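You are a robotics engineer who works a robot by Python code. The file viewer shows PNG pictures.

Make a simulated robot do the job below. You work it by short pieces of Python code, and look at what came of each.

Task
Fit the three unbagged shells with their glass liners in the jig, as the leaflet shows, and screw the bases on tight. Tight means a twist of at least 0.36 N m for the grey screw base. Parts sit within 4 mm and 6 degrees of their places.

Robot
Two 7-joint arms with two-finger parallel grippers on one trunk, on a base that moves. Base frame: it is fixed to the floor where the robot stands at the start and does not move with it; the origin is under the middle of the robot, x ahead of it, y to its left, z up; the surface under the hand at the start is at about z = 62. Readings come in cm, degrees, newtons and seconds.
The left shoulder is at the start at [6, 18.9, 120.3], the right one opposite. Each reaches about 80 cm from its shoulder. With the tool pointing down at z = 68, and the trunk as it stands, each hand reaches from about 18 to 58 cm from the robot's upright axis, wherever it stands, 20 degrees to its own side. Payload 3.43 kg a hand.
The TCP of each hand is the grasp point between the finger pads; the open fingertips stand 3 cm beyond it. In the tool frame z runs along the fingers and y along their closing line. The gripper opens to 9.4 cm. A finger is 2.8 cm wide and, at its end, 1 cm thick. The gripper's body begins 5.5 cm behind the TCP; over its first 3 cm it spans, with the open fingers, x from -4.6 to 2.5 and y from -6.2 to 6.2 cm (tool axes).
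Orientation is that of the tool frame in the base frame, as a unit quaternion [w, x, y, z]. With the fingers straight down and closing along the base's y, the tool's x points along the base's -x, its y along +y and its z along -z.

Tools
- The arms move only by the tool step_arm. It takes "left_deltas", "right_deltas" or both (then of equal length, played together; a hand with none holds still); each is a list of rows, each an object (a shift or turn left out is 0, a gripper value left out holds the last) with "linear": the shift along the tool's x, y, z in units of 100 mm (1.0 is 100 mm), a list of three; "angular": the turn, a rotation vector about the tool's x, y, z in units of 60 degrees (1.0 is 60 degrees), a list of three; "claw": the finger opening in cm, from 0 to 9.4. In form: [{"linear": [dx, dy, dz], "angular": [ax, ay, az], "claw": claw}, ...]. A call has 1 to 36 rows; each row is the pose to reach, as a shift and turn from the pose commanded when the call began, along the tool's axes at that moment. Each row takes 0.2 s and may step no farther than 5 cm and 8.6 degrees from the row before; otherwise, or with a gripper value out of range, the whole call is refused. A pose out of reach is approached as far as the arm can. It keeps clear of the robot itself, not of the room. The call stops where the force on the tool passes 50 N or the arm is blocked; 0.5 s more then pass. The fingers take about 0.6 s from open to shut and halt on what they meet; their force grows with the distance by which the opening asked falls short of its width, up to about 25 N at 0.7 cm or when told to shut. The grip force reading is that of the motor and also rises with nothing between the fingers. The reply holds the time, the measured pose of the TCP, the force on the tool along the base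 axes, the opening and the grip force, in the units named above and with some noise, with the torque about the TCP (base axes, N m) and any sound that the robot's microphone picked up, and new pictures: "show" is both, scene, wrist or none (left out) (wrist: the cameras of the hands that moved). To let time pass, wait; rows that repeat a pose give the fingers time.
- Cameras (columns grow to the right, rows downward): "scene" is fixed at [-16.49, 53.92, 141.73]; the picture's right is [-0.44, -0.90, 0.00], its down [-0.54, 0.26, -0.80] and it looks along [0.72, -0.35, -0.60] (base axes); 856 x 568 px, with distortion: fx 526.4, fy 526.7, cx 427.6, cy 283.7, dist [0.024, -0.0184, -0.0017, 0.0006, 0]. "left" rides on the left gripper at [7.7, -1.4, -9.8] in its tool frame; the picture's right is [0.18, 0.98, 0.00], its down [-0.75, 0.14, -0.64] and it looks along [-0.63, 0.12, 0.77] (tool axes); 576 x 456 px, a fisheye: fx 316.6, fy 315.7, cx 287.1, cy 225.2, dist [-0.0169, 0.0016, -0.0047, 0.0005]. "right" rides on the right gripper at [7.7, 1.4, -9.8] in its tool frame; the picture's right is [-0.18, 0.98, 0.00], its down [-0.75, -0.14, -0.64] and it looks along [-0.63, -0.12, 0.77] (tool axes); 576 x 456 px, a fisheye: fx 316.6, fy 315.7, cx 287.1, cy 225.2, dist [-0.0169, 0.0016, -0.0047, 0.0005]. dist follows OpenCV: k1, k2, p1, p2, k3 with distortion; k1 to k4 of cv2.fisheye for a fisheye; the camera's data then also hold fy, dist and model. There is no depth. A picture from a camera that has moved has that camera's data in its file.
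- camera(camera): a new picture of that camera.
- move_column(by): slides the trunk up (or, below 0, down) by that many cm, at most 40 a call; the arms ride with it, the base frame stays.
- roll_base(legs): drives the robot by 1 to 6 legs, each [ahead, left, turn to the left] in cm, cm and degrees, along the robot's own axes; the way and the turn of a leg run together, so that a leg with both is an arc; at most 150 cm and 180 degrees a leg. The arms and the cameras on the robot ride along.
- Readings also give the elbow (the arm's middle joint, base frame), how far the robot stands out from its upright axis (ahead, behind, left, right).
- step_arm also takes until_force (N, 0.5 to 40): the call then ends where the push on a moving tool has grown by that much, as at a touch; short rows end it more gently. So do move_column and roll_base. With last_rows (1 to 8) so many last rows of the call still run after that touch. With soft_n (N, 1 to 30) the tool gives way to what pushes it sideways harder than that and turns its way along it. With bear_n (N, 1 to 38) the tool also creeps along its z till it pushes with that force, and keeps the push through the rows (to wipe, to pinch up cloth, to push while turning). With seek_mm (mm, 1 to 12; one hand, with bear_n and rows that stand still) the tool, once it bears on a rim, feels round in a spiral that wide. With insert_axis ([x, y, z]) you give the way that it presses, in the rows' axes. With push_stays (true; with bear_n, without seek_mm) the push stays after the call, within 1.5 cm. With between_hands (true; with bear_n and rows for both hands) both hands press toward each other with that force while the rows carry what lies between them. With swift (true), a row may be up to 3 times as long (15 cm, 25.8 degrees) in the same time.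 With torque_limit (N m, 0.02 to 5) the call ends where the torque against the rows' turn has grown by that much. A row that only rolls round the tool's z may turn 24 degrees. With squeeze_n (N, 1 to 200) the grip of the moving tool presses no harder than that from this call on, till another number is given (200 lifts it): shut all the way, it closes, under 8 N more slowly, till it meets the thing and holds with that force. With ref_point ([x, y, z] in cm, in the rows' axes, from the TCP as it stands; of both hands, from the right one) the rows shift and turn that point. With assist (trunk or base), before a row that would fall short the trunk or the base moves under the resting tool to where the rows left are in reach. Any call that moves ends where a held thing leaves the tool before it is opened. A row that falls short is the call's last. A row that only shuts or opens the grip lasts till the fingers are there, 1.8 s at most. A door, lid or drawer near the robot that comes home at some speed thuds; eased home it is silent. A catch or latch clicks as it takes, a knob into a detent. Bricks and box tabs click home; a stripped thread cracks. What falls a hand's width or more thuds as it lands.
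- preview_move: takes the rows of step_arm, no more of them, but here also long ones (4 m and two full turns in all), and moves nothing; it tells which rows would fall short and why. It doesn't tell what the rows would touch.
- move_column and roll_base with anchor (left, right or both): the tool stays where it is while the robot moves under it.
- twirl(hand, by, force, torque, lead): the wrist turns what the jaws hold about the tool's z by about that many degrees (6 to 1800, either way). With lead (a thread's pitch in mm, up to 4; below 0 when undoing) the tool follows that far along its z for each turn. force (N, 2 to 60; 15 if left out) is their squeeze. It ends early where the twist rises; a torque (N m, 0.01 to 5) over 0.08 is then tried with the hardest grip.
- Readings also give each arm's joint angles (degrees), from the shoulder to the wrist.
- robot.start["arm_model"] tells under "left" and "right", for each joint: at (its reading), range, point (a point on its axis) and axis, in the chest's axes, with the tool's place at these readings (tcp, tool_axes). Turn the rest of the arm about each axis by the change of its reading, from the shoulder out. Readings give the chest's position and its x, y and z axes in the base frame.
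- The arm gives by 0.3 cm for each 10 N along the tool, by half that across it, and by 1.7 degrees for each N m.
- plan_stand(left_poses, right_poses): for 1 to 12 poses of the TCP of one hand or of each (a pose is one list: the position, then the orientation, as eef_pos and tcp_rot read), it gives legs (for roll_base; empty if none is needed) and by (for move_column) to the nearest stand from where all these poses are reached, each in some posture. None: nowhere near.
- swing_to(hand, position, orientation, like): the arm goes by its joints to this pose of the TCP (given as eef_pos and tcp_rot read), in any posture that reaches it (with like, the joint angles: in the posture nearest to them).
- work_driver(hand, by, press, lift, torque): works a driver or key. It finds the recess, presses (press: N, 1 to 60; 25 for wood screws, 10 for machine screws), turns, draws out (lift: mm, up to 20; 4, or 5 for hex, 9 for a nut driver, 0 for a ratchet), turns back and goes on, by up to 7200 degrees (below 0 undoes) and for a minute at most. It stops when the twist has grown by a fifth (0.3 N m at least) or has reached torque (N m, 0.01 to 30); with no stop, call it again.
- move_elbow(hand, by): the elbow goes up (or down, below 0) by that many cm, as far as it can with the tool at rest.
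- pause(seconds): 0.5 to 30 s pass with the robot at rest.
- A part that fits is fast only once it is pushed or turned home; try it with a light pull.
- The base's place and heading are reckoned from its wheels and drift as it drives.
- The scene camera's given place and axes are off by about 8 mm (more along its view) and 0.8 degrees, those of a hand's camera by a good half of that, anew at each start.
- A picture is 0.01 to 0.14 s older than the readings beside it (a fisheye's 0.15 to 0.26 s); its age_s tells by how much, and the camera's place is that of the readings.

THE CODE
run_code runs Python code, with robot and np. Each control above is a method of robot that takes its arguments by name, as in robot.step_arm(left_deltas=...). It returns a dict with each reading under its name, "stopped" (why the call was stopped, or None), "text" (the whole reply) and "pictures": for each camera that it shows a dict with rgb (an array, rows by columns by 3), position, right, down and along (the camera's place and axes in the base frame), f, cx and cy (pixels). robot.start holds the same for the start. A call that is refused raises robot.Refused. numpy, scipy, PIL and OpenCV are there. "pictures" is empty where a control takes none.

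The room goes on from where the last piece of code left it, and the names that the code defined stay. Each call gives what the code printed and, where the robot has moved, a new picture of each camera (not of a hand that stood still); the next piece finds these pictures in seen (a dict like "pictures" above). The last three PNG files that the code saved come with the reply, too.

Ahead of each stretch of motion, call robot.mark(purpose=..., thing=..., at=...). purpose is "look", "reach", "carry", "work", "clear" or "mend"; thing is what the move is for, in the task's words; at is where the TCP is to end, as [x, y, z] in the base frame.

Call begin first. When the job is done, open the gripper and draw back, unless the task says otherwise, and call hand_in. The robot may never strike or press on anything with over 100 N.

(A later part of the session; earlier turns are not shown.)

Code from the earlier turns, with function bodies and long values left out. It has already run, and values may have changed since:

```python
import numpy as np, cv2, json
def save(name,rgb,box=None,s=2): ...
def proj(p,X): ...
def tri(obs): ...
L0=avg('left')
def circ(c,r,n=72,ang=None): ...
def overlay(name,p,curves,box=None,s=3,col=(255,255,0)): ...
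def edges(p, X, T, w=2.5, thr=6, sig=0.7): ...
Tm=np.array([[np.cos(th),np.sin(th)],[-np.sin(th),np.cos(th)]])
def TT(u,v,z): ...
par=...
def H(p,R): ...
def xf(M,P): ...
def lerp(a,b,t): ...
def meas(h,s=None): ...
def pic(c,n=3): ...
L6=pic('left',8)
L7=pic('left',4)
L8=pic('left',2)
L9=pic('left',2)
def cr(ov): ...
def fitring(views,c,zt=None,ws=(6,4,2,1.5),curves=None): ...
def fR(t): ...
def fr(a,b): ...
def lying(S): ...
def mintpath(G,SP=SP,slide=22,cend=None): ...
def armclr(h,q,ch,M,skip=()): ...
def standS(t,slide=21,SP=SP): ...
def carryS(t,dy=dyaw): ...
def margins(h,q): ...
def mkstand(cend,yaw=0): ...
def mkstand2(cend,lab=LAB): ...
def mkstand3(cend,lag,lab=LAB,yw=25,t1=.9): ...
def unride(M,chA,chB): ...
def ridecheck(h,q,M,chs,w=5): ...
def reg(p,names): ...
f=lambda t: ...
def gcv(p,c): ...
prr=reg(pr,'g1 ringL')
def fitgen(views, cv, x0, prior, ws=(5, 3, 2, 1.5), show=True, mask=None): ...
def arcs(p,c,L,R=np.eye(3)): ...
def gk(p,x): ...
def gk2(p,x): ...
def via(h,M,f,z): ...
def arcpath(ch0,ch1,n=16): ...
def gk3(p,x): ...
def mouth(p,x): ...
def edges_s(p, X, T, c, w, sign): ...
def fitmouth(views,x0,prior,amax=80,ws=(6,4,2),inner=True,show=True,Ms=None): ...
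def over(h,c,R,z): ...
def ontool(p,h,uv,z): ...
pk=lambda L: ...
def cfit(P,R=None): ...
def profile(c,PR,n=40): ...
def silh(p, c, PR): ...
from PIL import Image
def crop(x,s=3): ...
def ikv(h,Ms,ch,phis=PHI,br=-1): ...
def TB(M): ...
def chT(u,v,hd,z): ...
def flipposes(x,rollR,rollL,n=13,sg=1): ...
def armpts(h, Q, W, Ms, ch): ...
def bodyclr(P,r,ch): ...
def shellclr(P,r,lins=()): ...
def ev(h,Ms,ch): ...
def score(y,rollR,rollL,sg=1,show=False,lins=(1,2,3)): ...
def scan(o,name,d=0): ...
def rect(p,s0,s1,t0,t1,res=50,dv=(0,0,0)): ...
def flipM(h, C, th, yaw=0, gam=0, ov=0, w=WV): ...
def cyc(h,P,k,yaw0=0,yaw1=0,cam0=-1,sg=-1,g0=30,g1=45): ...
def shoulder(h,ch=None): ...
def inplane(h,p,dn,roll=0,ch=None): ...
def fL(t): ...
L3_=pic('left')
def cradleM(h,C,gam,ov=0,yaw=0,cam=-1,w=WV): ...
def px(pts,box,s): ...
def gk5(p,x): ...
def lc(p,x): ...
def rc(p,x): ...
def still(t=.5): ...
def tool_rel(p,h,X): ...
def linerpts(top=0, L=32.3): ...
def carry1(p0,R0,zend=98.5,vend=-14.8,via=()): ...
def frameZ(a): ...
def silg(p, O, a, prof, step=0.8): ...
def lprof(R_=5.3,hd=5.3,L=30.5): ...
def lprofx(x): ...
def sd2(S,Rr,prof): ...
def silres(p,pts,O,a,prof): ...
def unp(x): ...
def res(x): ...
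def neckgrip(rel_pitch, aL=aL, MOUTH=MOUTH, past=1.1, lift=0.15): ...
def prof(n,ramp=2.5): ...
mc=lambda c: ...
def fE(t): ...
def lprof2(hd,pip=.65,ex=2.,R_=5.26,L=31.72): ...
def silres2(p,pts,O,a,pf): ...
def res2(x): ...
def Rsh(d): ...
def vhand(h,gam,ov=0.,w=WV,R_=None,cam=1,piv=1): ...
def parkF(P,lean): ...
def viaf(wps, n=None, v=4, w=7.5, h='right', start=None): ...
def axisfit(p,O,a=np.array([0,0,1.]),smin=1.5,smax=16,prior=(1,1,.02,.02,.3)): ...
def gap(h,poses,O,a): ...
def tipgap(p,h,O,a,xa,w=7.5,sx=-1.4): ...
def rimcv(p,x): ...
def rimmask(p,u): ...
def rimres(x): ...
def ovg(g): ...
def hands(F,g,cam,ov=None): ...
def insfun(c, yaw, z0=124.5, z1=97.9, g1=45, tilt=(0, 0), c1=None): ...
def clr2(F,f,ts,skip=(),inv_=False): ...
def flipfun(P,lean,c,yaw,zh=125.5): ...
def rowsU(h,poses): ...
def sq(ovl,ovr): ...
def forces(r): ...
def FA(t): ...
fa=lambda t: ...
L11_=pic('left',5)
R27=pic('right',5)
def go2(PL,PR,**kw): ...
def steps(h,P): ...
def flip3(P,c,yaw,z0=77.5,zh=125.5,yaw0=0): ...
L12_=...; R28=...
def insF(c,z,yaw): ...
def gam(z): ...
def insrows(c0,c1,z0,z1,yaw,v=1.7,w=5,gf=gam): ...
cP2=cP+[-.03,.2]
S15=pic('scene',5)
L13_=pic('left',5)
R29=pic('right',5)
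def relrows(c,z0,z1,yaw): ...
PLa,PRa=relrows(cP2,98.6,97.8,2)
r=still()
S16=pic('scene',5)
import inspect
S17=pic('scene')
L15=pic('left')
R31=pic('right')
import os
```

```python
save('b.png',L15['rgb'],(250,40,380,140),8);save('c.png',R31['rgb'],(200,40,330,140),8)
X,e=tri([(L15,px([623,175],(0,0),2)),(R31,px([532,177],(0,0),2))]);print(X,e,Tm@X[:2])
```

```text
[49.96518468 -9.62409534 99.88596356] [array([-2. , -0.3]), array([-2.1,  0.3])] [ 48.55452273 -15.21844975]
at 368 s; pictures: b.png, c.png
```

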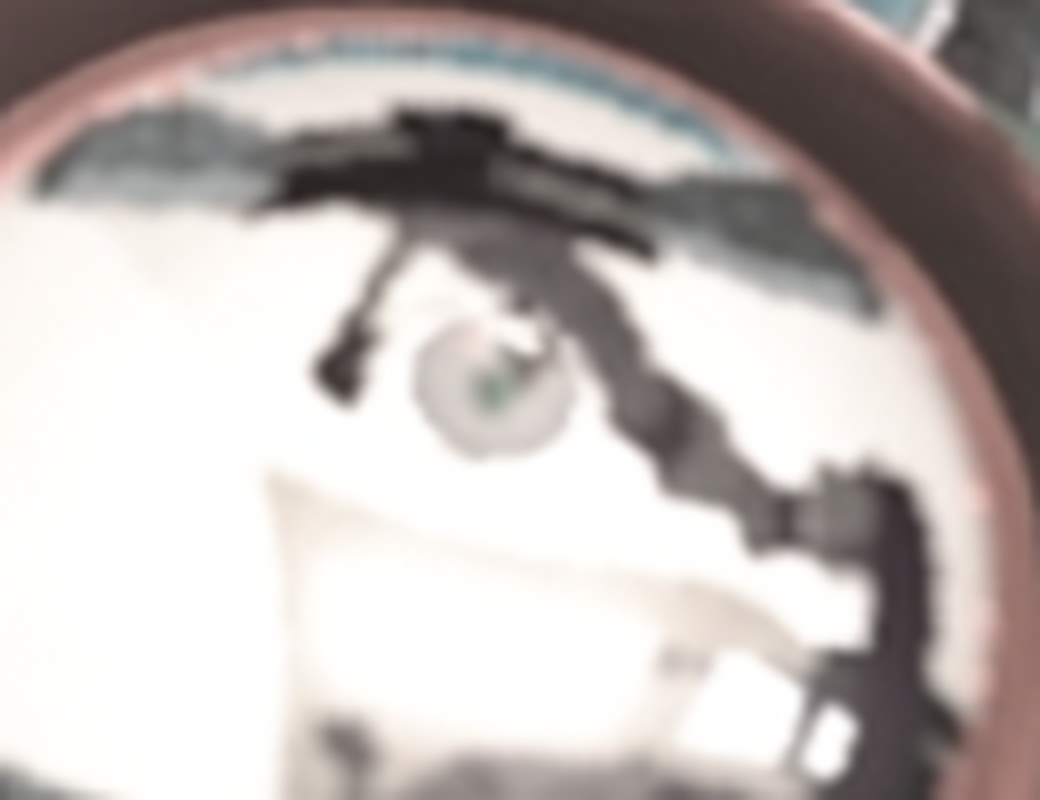

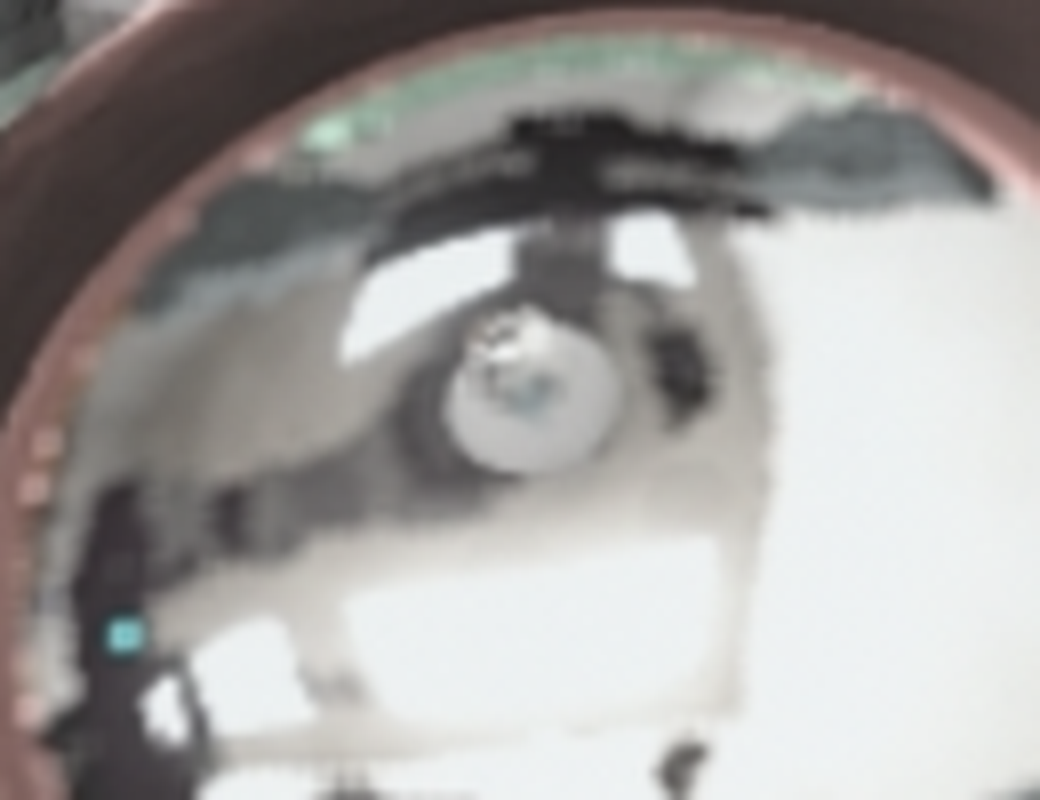

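```python
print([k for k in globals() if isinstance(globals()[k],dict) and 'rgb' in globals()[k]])
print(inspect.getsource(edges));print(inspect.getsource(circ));print(par)
def rimcv(p,x):
    a=np.radians(np.arange(0,360,6));return circ(x[:3],5.68,ang=a),np.c_[-np.sin(a),np.cos(a),0*a]
def sphcv(p,c,r):
    d=c-p['position'];D=np.linalg.norm(d);d/=D;e1=np.cross(d,[0,0,1.]);e1/=np.linalg.norm(e1);e2=np.cross(d,e1);a=np.radians(np.arange(0,360,6))
    rr=r*np.sqrt(1-(r/D)**2);cc=c-d*r*r/D;return cc+rr*(np.cos(a)[:,None]*e1+np.sin(a)[:,None]*e2),-np.sin(a)[:,None]*e1+np.cos(a)[:,None]*e2
for p,nm in((L15,'b.png'),(R31,'c.png')):
    x=fitgen([p],rimcv,TT(48.9,-15.1,98.2),[1,1,1])
    s=fitgen([p],lambda p,x:sphcv(p,x,5.24),x+[0,0,-3.6],[1,1,2]);print(Tm@x[:2],Tm@s[:2],s[2]+5.24-x[2])
    overlay(nm,p,[rimcv(p,x)[0],sphcv(p,s,5.24)[0]],(150,0,430,240),4)
save('a.png',S17['rgb'],(170,175,420,385),6)
```

```text
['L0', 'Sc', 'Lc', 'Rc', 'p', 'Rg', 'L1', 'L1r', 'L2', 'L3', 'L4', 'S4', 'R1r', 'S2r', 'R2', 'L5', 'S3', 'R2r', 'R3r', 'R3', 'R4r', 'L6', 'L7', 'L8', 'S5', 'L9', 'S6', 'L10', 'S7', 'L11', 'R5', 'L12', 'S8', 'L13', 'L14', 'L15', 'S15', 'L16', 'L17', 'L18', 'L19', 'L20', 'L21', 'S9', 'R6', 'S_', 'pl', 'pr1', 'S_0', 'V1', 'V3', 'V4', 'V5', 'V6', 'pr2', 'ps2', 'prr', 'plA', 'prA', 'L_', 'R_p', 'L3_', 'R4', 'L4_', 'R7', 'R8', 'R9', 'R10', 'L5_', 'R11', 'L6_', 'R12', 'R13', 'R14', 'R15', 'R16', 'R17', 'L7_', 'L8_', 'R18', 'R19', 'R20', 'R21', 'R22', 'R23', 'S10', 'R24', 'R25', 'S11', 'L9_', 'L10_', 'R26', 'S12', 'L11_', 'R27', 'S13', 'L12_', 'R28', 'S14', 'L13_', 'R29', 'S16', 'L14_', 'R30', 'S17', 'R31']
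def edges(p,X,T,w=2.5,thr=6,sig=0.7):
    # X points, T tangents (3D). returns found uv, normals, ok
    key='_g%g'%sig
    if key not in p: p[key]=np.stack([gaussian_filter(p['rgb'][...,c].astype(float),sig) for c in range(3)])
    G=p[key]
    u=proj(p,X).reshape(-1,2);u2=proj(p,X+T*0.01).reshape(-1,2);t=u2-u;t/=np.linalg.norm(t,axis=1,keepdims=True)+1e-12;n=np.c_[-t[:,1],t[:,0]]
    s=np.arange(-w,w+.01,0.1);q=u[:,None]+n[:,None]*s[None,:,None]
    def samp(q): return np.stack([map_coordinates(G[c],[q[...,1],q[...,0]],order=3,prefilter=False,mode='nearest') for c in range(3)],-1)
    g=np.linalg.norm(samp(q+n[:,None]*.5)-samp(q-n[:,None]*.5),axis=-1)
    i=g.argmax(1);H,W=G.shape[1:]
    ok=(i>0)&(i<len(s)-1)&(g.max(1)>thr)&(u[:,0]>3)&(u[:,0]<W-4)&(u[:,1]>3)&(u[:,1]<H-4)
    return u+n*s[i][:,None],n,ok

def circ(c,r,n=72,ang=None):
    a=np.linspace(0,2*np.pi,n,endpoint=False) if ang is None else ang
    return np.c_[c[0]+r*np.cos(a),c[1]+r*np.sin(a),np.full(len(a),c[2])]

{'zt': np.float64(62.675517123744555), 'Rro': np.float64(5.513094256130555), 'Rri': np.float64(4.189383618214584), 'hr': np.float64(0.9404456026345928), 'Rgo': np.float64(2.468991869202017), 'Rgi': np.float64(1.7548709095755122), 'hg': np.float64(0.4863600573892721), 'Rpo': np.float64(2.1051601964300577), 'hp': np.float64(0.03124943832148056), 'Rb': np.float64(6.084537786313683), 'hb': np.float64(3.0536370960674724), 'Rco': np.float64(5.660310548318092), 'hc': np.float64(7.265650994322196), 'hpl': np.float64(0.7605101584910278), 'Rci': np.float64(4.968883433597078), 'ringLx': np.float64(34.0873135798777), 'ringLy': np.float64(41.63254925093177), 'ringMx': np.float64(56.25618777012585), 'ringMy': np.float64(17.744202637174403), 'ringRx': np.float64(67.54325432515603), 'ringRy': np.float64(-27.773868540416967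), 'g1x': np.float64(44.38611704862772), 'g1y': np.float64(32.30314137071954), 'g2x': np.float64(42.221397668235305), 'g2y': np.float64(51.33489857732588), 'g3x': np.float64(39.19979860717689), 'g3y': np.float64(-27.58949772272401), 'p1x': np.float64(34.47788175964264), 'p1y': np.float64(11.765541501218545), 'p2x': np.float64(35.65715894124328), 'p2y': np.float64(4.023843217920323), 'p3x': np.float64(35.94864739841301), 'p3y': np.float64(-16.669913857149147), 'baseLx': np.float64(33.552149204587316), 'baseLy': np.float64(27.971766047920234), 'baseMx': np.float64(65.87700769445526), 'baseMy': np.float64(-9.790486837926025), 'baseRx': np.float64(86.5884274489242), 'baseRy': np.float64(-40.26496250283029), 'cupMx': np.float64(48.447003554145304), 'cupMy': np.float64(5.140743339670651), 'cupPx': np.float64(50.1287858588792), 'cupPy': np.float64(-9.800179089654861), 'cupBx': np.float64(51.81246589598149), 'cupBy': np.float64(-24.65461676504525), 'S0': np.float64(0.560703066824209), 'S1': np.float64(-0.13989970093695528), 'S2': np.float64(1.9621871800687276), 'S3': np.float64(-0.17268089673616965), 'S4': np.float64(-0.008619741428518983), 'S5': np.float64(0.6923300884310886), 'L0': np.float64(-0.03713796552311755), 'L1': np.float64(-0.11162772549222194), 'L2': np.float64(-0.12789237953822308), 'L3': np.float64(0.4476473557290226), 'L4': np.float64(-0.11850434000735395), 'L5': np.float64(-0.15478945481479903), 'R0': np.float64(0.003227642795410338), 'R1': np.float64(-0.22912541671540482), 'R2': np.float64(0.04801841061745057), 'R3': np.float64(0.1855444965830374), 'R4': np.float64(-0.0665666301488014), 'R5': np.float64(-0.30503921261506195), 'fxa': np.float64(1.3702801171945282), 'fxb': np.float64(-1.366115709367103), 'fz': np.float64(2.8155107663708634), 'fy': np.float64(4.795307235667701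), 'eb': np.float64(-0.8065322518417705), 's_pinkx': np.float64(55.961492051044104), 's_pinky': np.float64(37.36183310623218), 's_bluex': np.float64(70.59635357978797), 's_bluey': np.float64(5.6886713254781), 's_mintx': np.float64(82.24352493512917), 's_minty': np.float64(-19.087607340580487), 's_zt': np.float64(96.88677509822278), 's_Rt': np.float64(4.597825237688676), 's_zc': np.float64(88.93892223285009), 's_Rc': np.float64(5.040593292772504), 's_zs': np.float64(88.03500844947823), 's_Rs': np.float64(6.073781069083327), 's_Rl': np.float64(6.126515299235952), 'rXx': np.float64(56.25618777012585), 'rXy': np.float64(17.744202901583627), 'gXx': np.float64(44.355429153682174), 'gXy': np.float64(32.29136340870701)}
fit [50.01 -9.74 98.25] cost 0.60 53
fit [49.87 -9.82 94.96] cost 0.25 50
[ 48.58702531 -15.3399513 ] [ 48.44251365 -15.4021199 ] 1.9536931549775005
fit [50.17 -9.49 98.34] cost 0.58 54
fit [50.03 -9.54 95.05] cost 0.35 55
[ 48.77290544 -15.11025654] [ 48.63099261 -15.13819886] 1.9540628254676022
at 368 s; pictures: b.png, c.png, a.png
```

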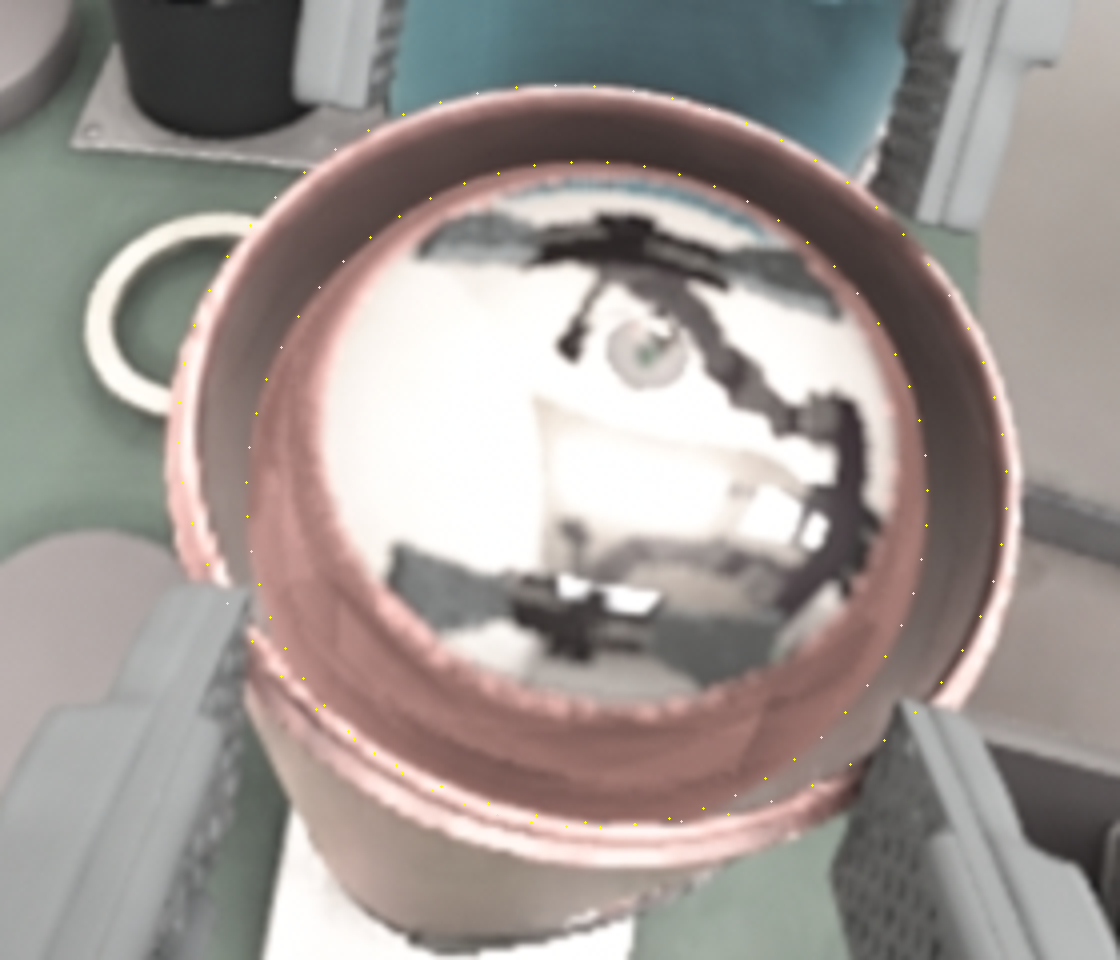

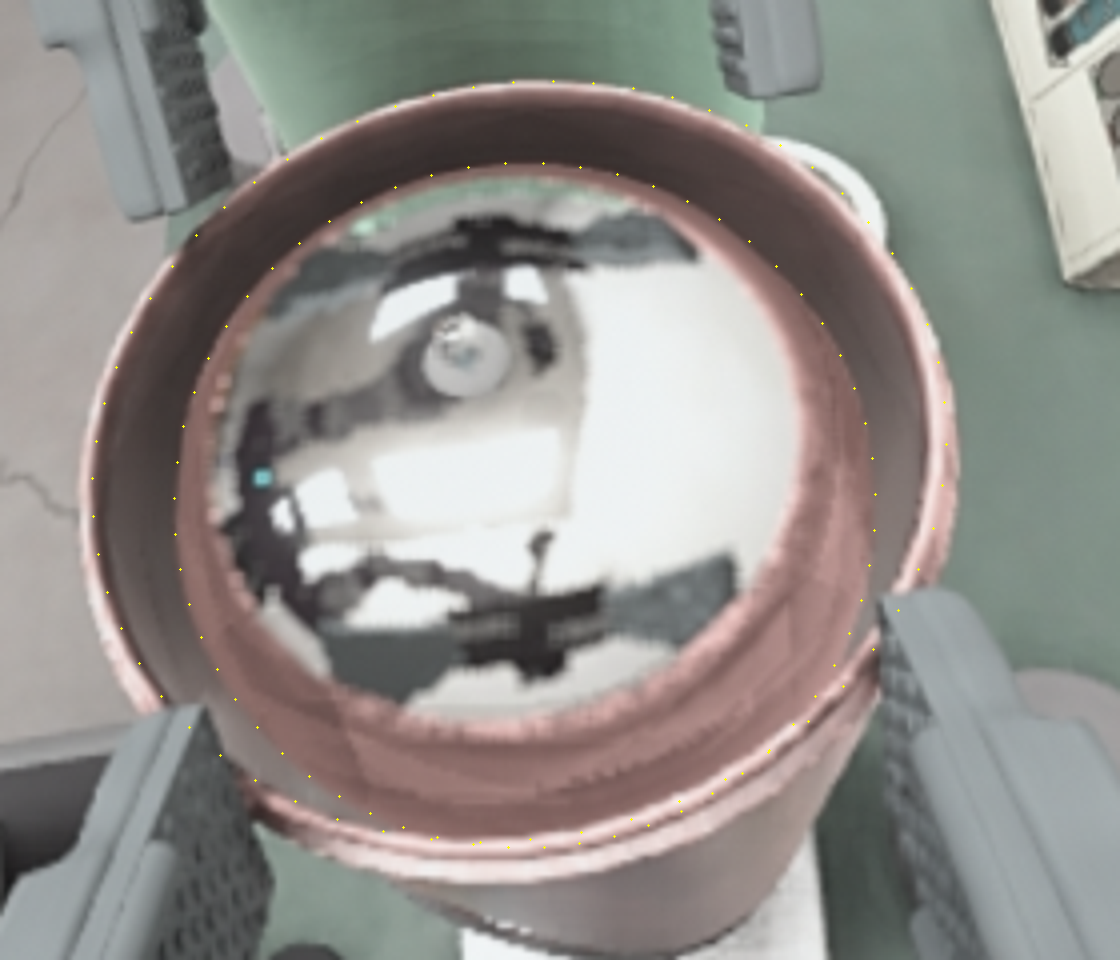

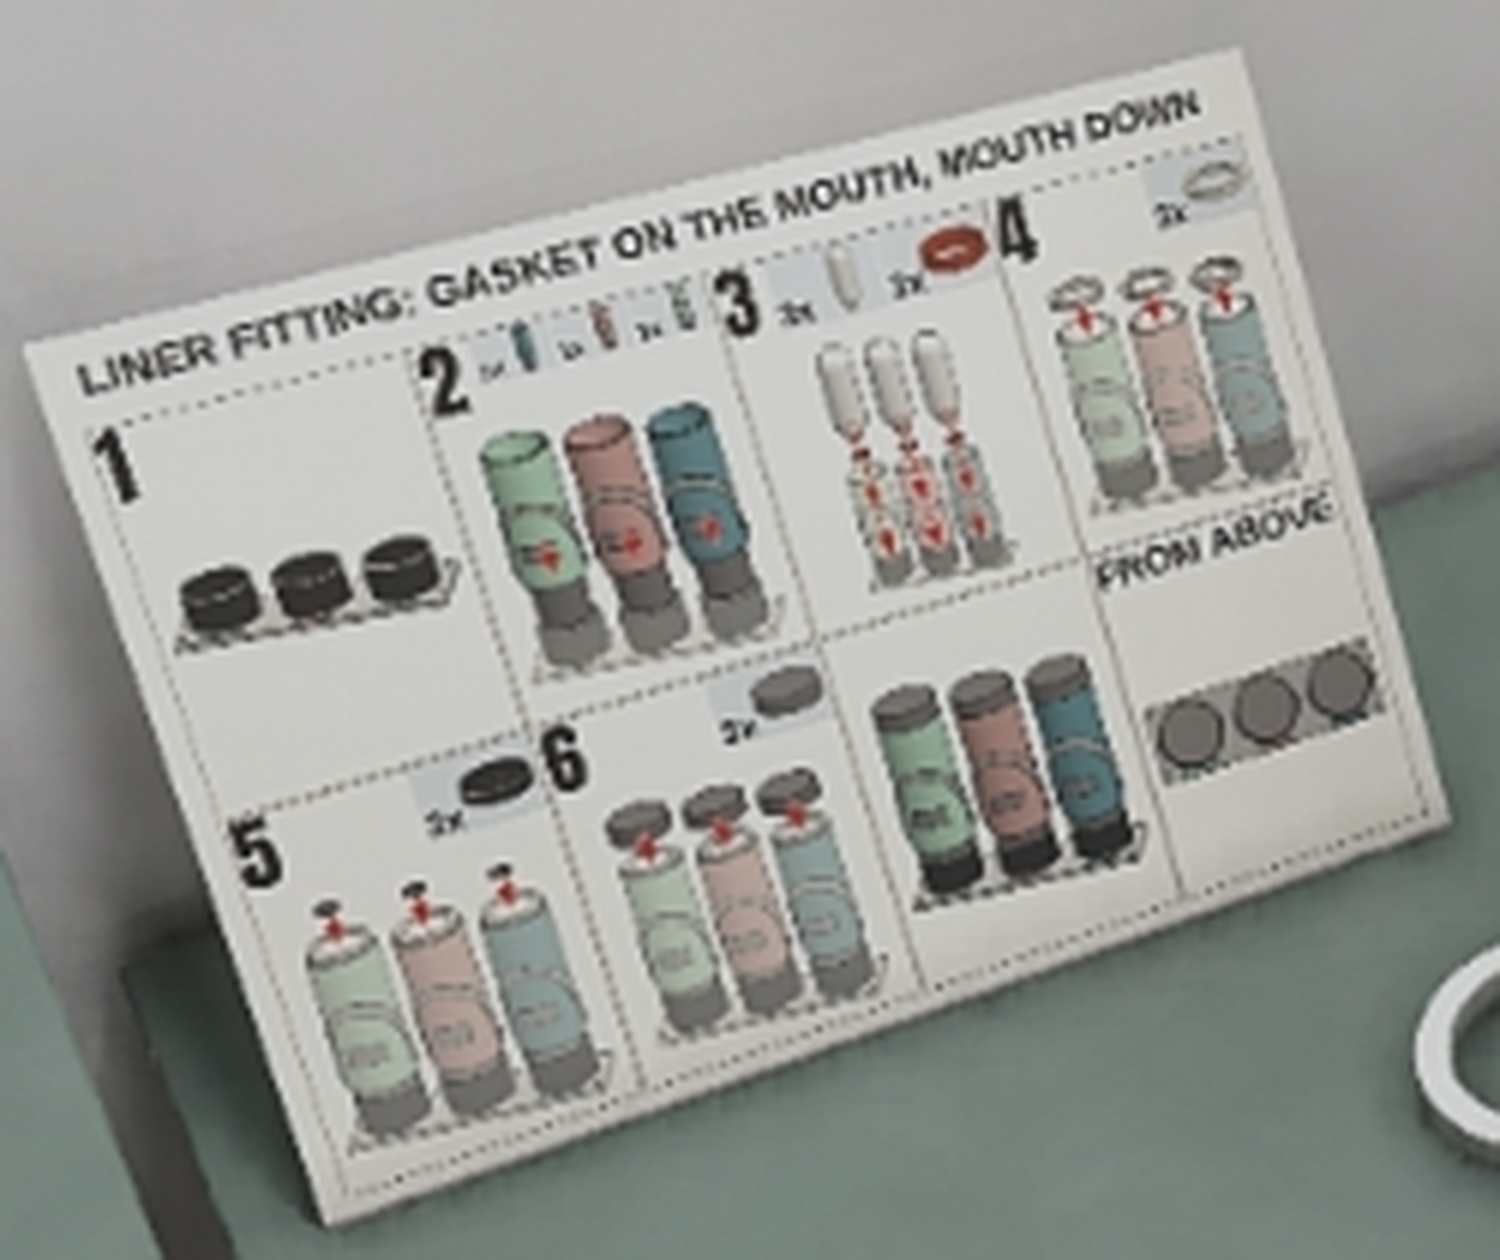

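```python
names=[k for k in list(globals()) if isinstance(globals()[k],dict) and 'rgb' in globals()[k]]
cL=TT(76.6,28,76);out=[]
for k in names:
    p=globals()[k]
    try:
        u=proj(p,cL);d=np.linalg.norm(cL-p['position'])
        if (cL-p['position'])@p['along']>0 and 0<u[0]<p['rgb'].shape[1] and 0<u[1]<p['rgb'].shape[0]: out.append((round(p['f']/d,1),k,u.round(0)))
    except Exception as e: pass
print(sorted(out,key=lambda a:-a[0])[:14])
for nm in ('l.png','d.png','r.png','s.png','t.png'): print(nm,Image.open(nm).size)
```

```text
[(np.float64(11.9), 'L8', array([285., 240.])), (np.float64(9.9), 'L6', array([264.,  48.])), (np.float64(9.5), 'L7', array([274., 196.])), (np.float64(8.2), 'L9', array([153.,  79.])), (np.float64(7.3), 'L13', array([573.,  58.])), (np.float64(6.1), 'L0', array([287., 272.])), (np.float64(6.1), 'L10', array([198.,   3.])), (np.float64(6.0), 'Lc', array([288., 275.])), (np.float64(5.5), 'L15', array([ 51., 435.])), (np.float64(5.5), 'L3_', array([233.,  77.])), (np.float64(5.5), 'L14_', array([ 51., 435.])), (np.float64(5.4), 'prr', array([241., 198.])), (np.float64(5.4), 'L13_', array([ 54., 430.])), (np.float64(5.1), 'R15', array([ 91., 272.]))]
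l.png (1152, 912)
d.png (1890, 780)
r.png (1152, 912)
s.png (1712, 1136)
t.png (1798, 899)
at 368 s; pictures: none, as the robot has not moved
```

```python
save('a.png',L8['rgb'],None,3)
```

```text
at 368 s; pictures: a.png
```

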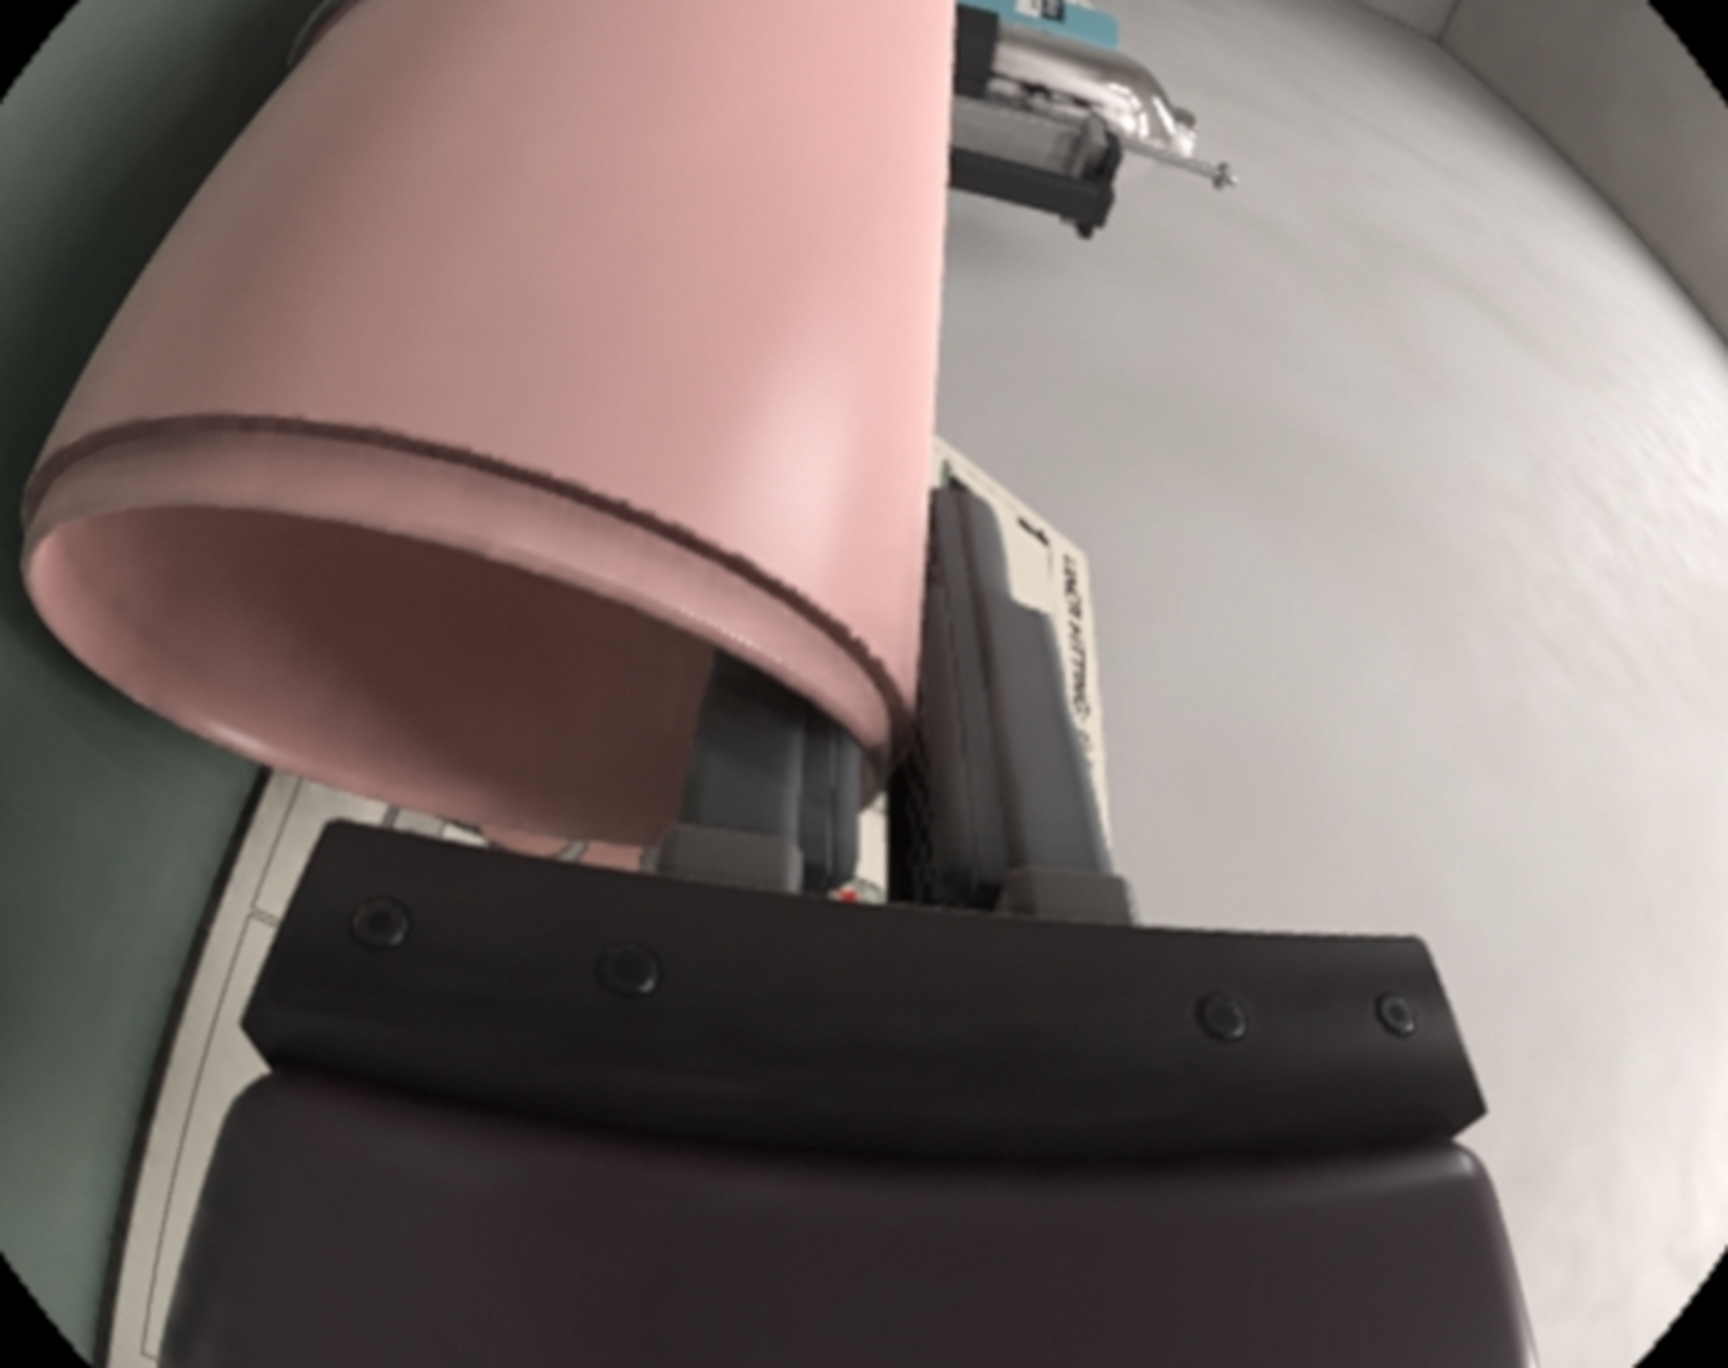

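```python
im=np.vstack([np.hstack([L6['rgb'],L7['rgb'],L9['rgb']]),np.hstack([L0['rgb'],L3_['rgb'],prr['rgb']])]);save('a.png',im,None,1.15)
im=np.vstack([np.hstack([L13_['rgb'],R29['rgb'],R28['rgb']]),np.hstack([L12_['rgb'],R27['rgb'],L11_['rgb']])]);save('b.png',im,None,1.15)
```

```text
at 368 s; pictures: a.png, b.png
```

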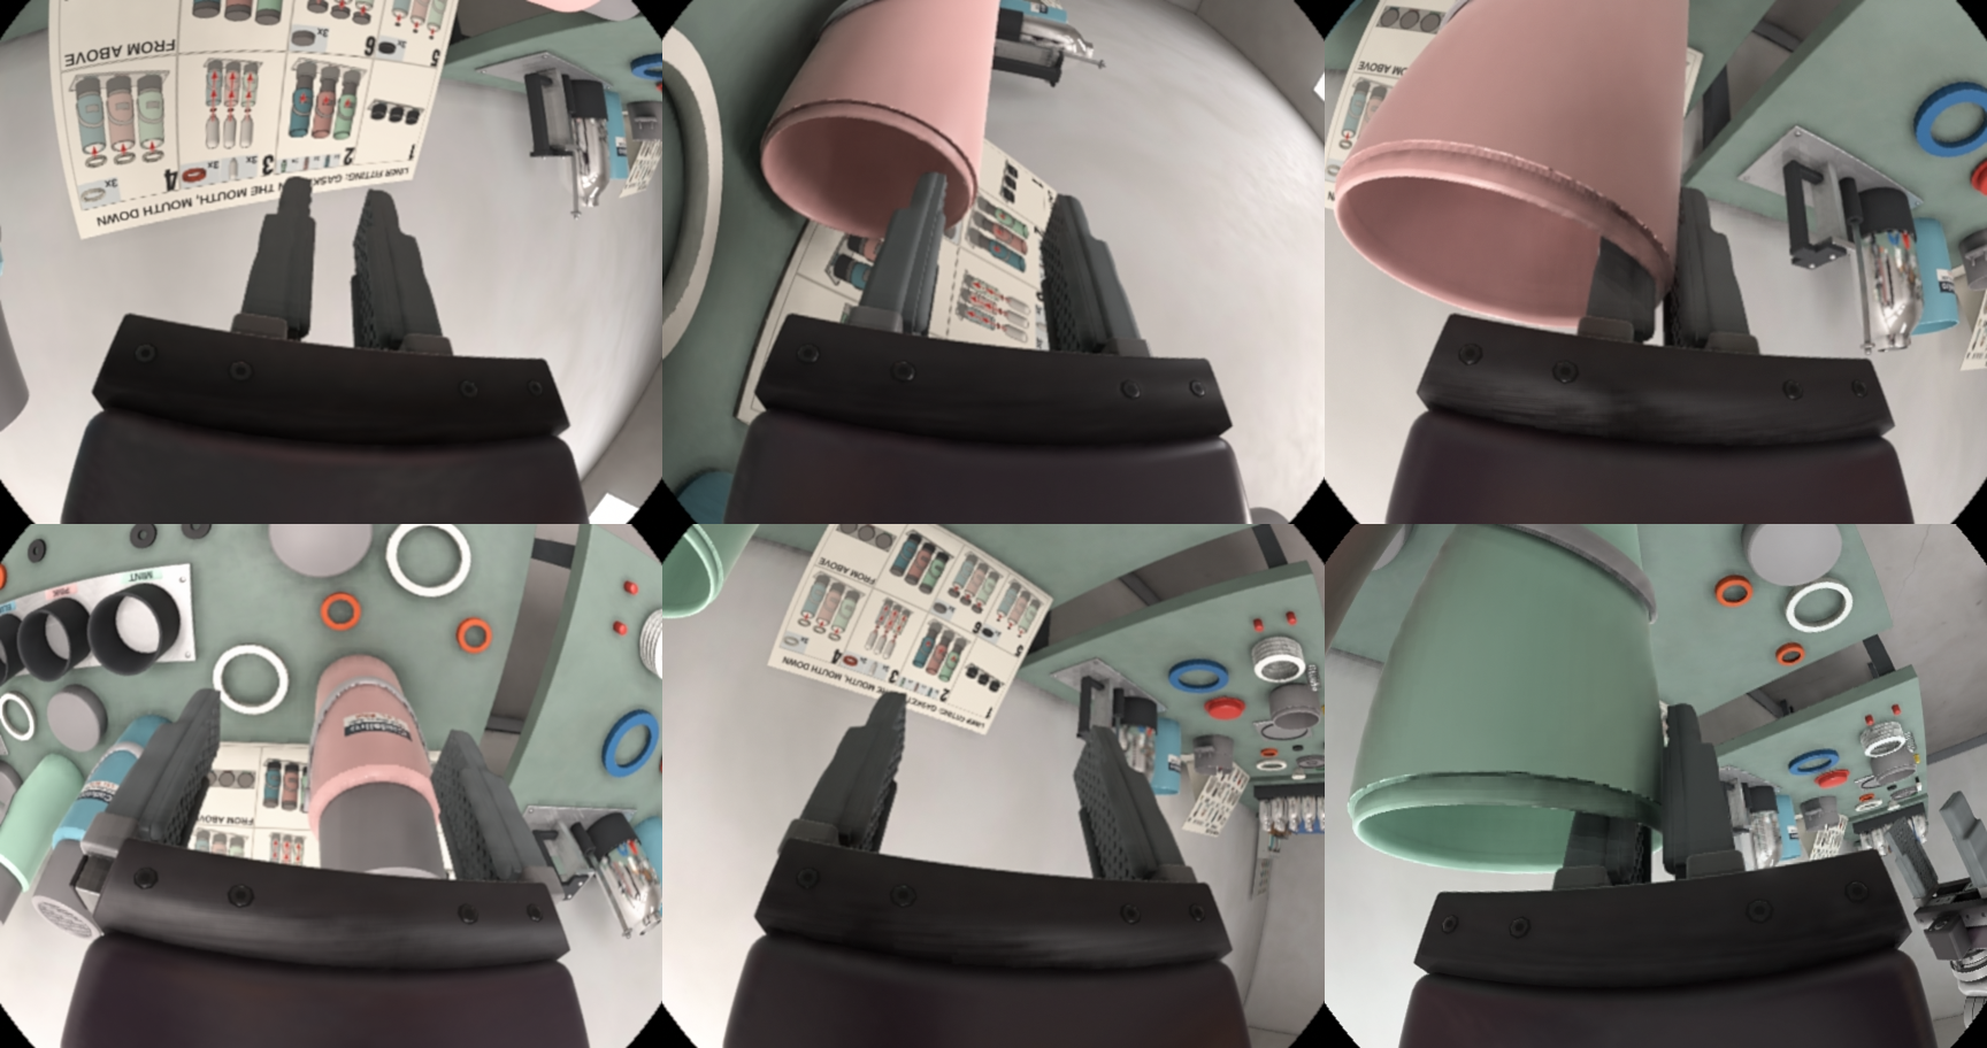

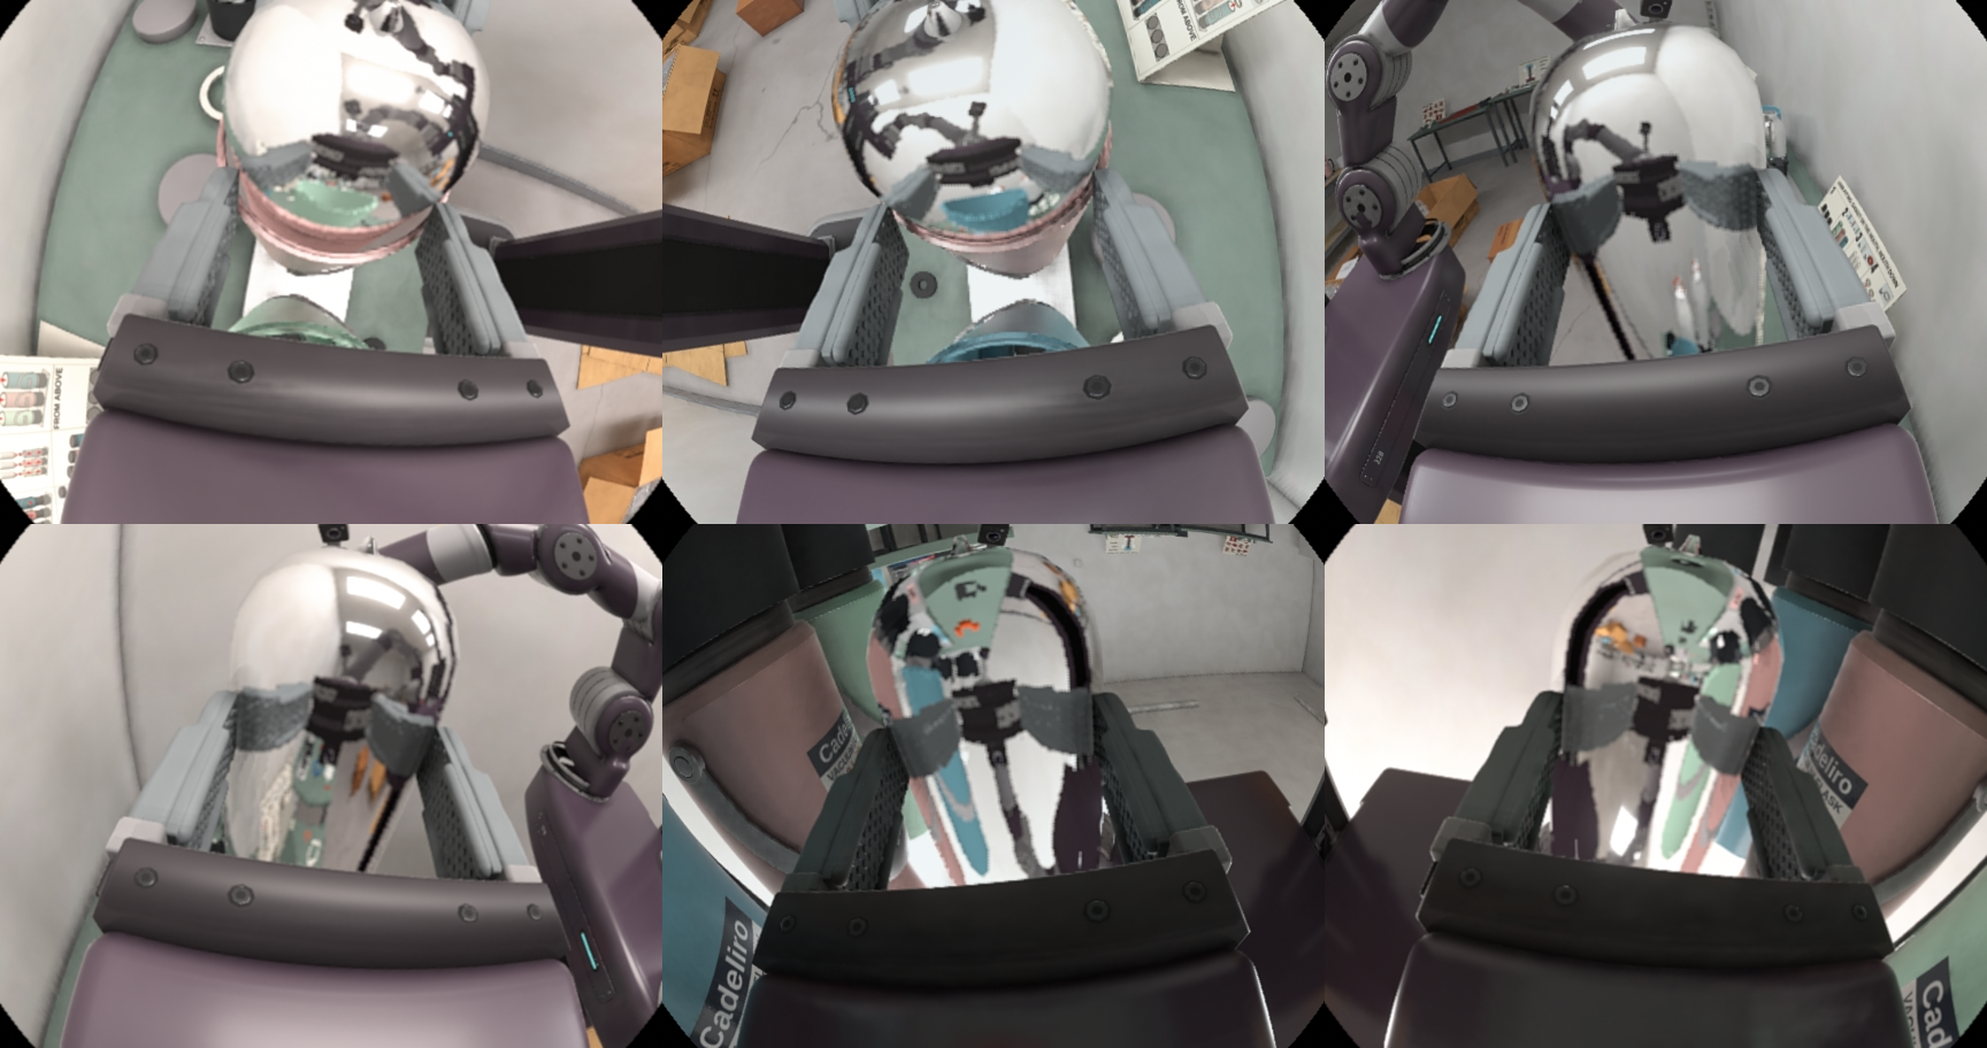

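```python
save('a.png',L6['rgb'][::-1,::-1],(330,260,545,430),8)
# rectified average of the leaflet from all scene pictures of this stand
save('b.png',S17['rgb'],(325,185,395,270),14);save('c.png',S17['rgb'],(205,275,375,380),10)
```

```text
at 368 s; pictures: a.png, b.png, c.png
```

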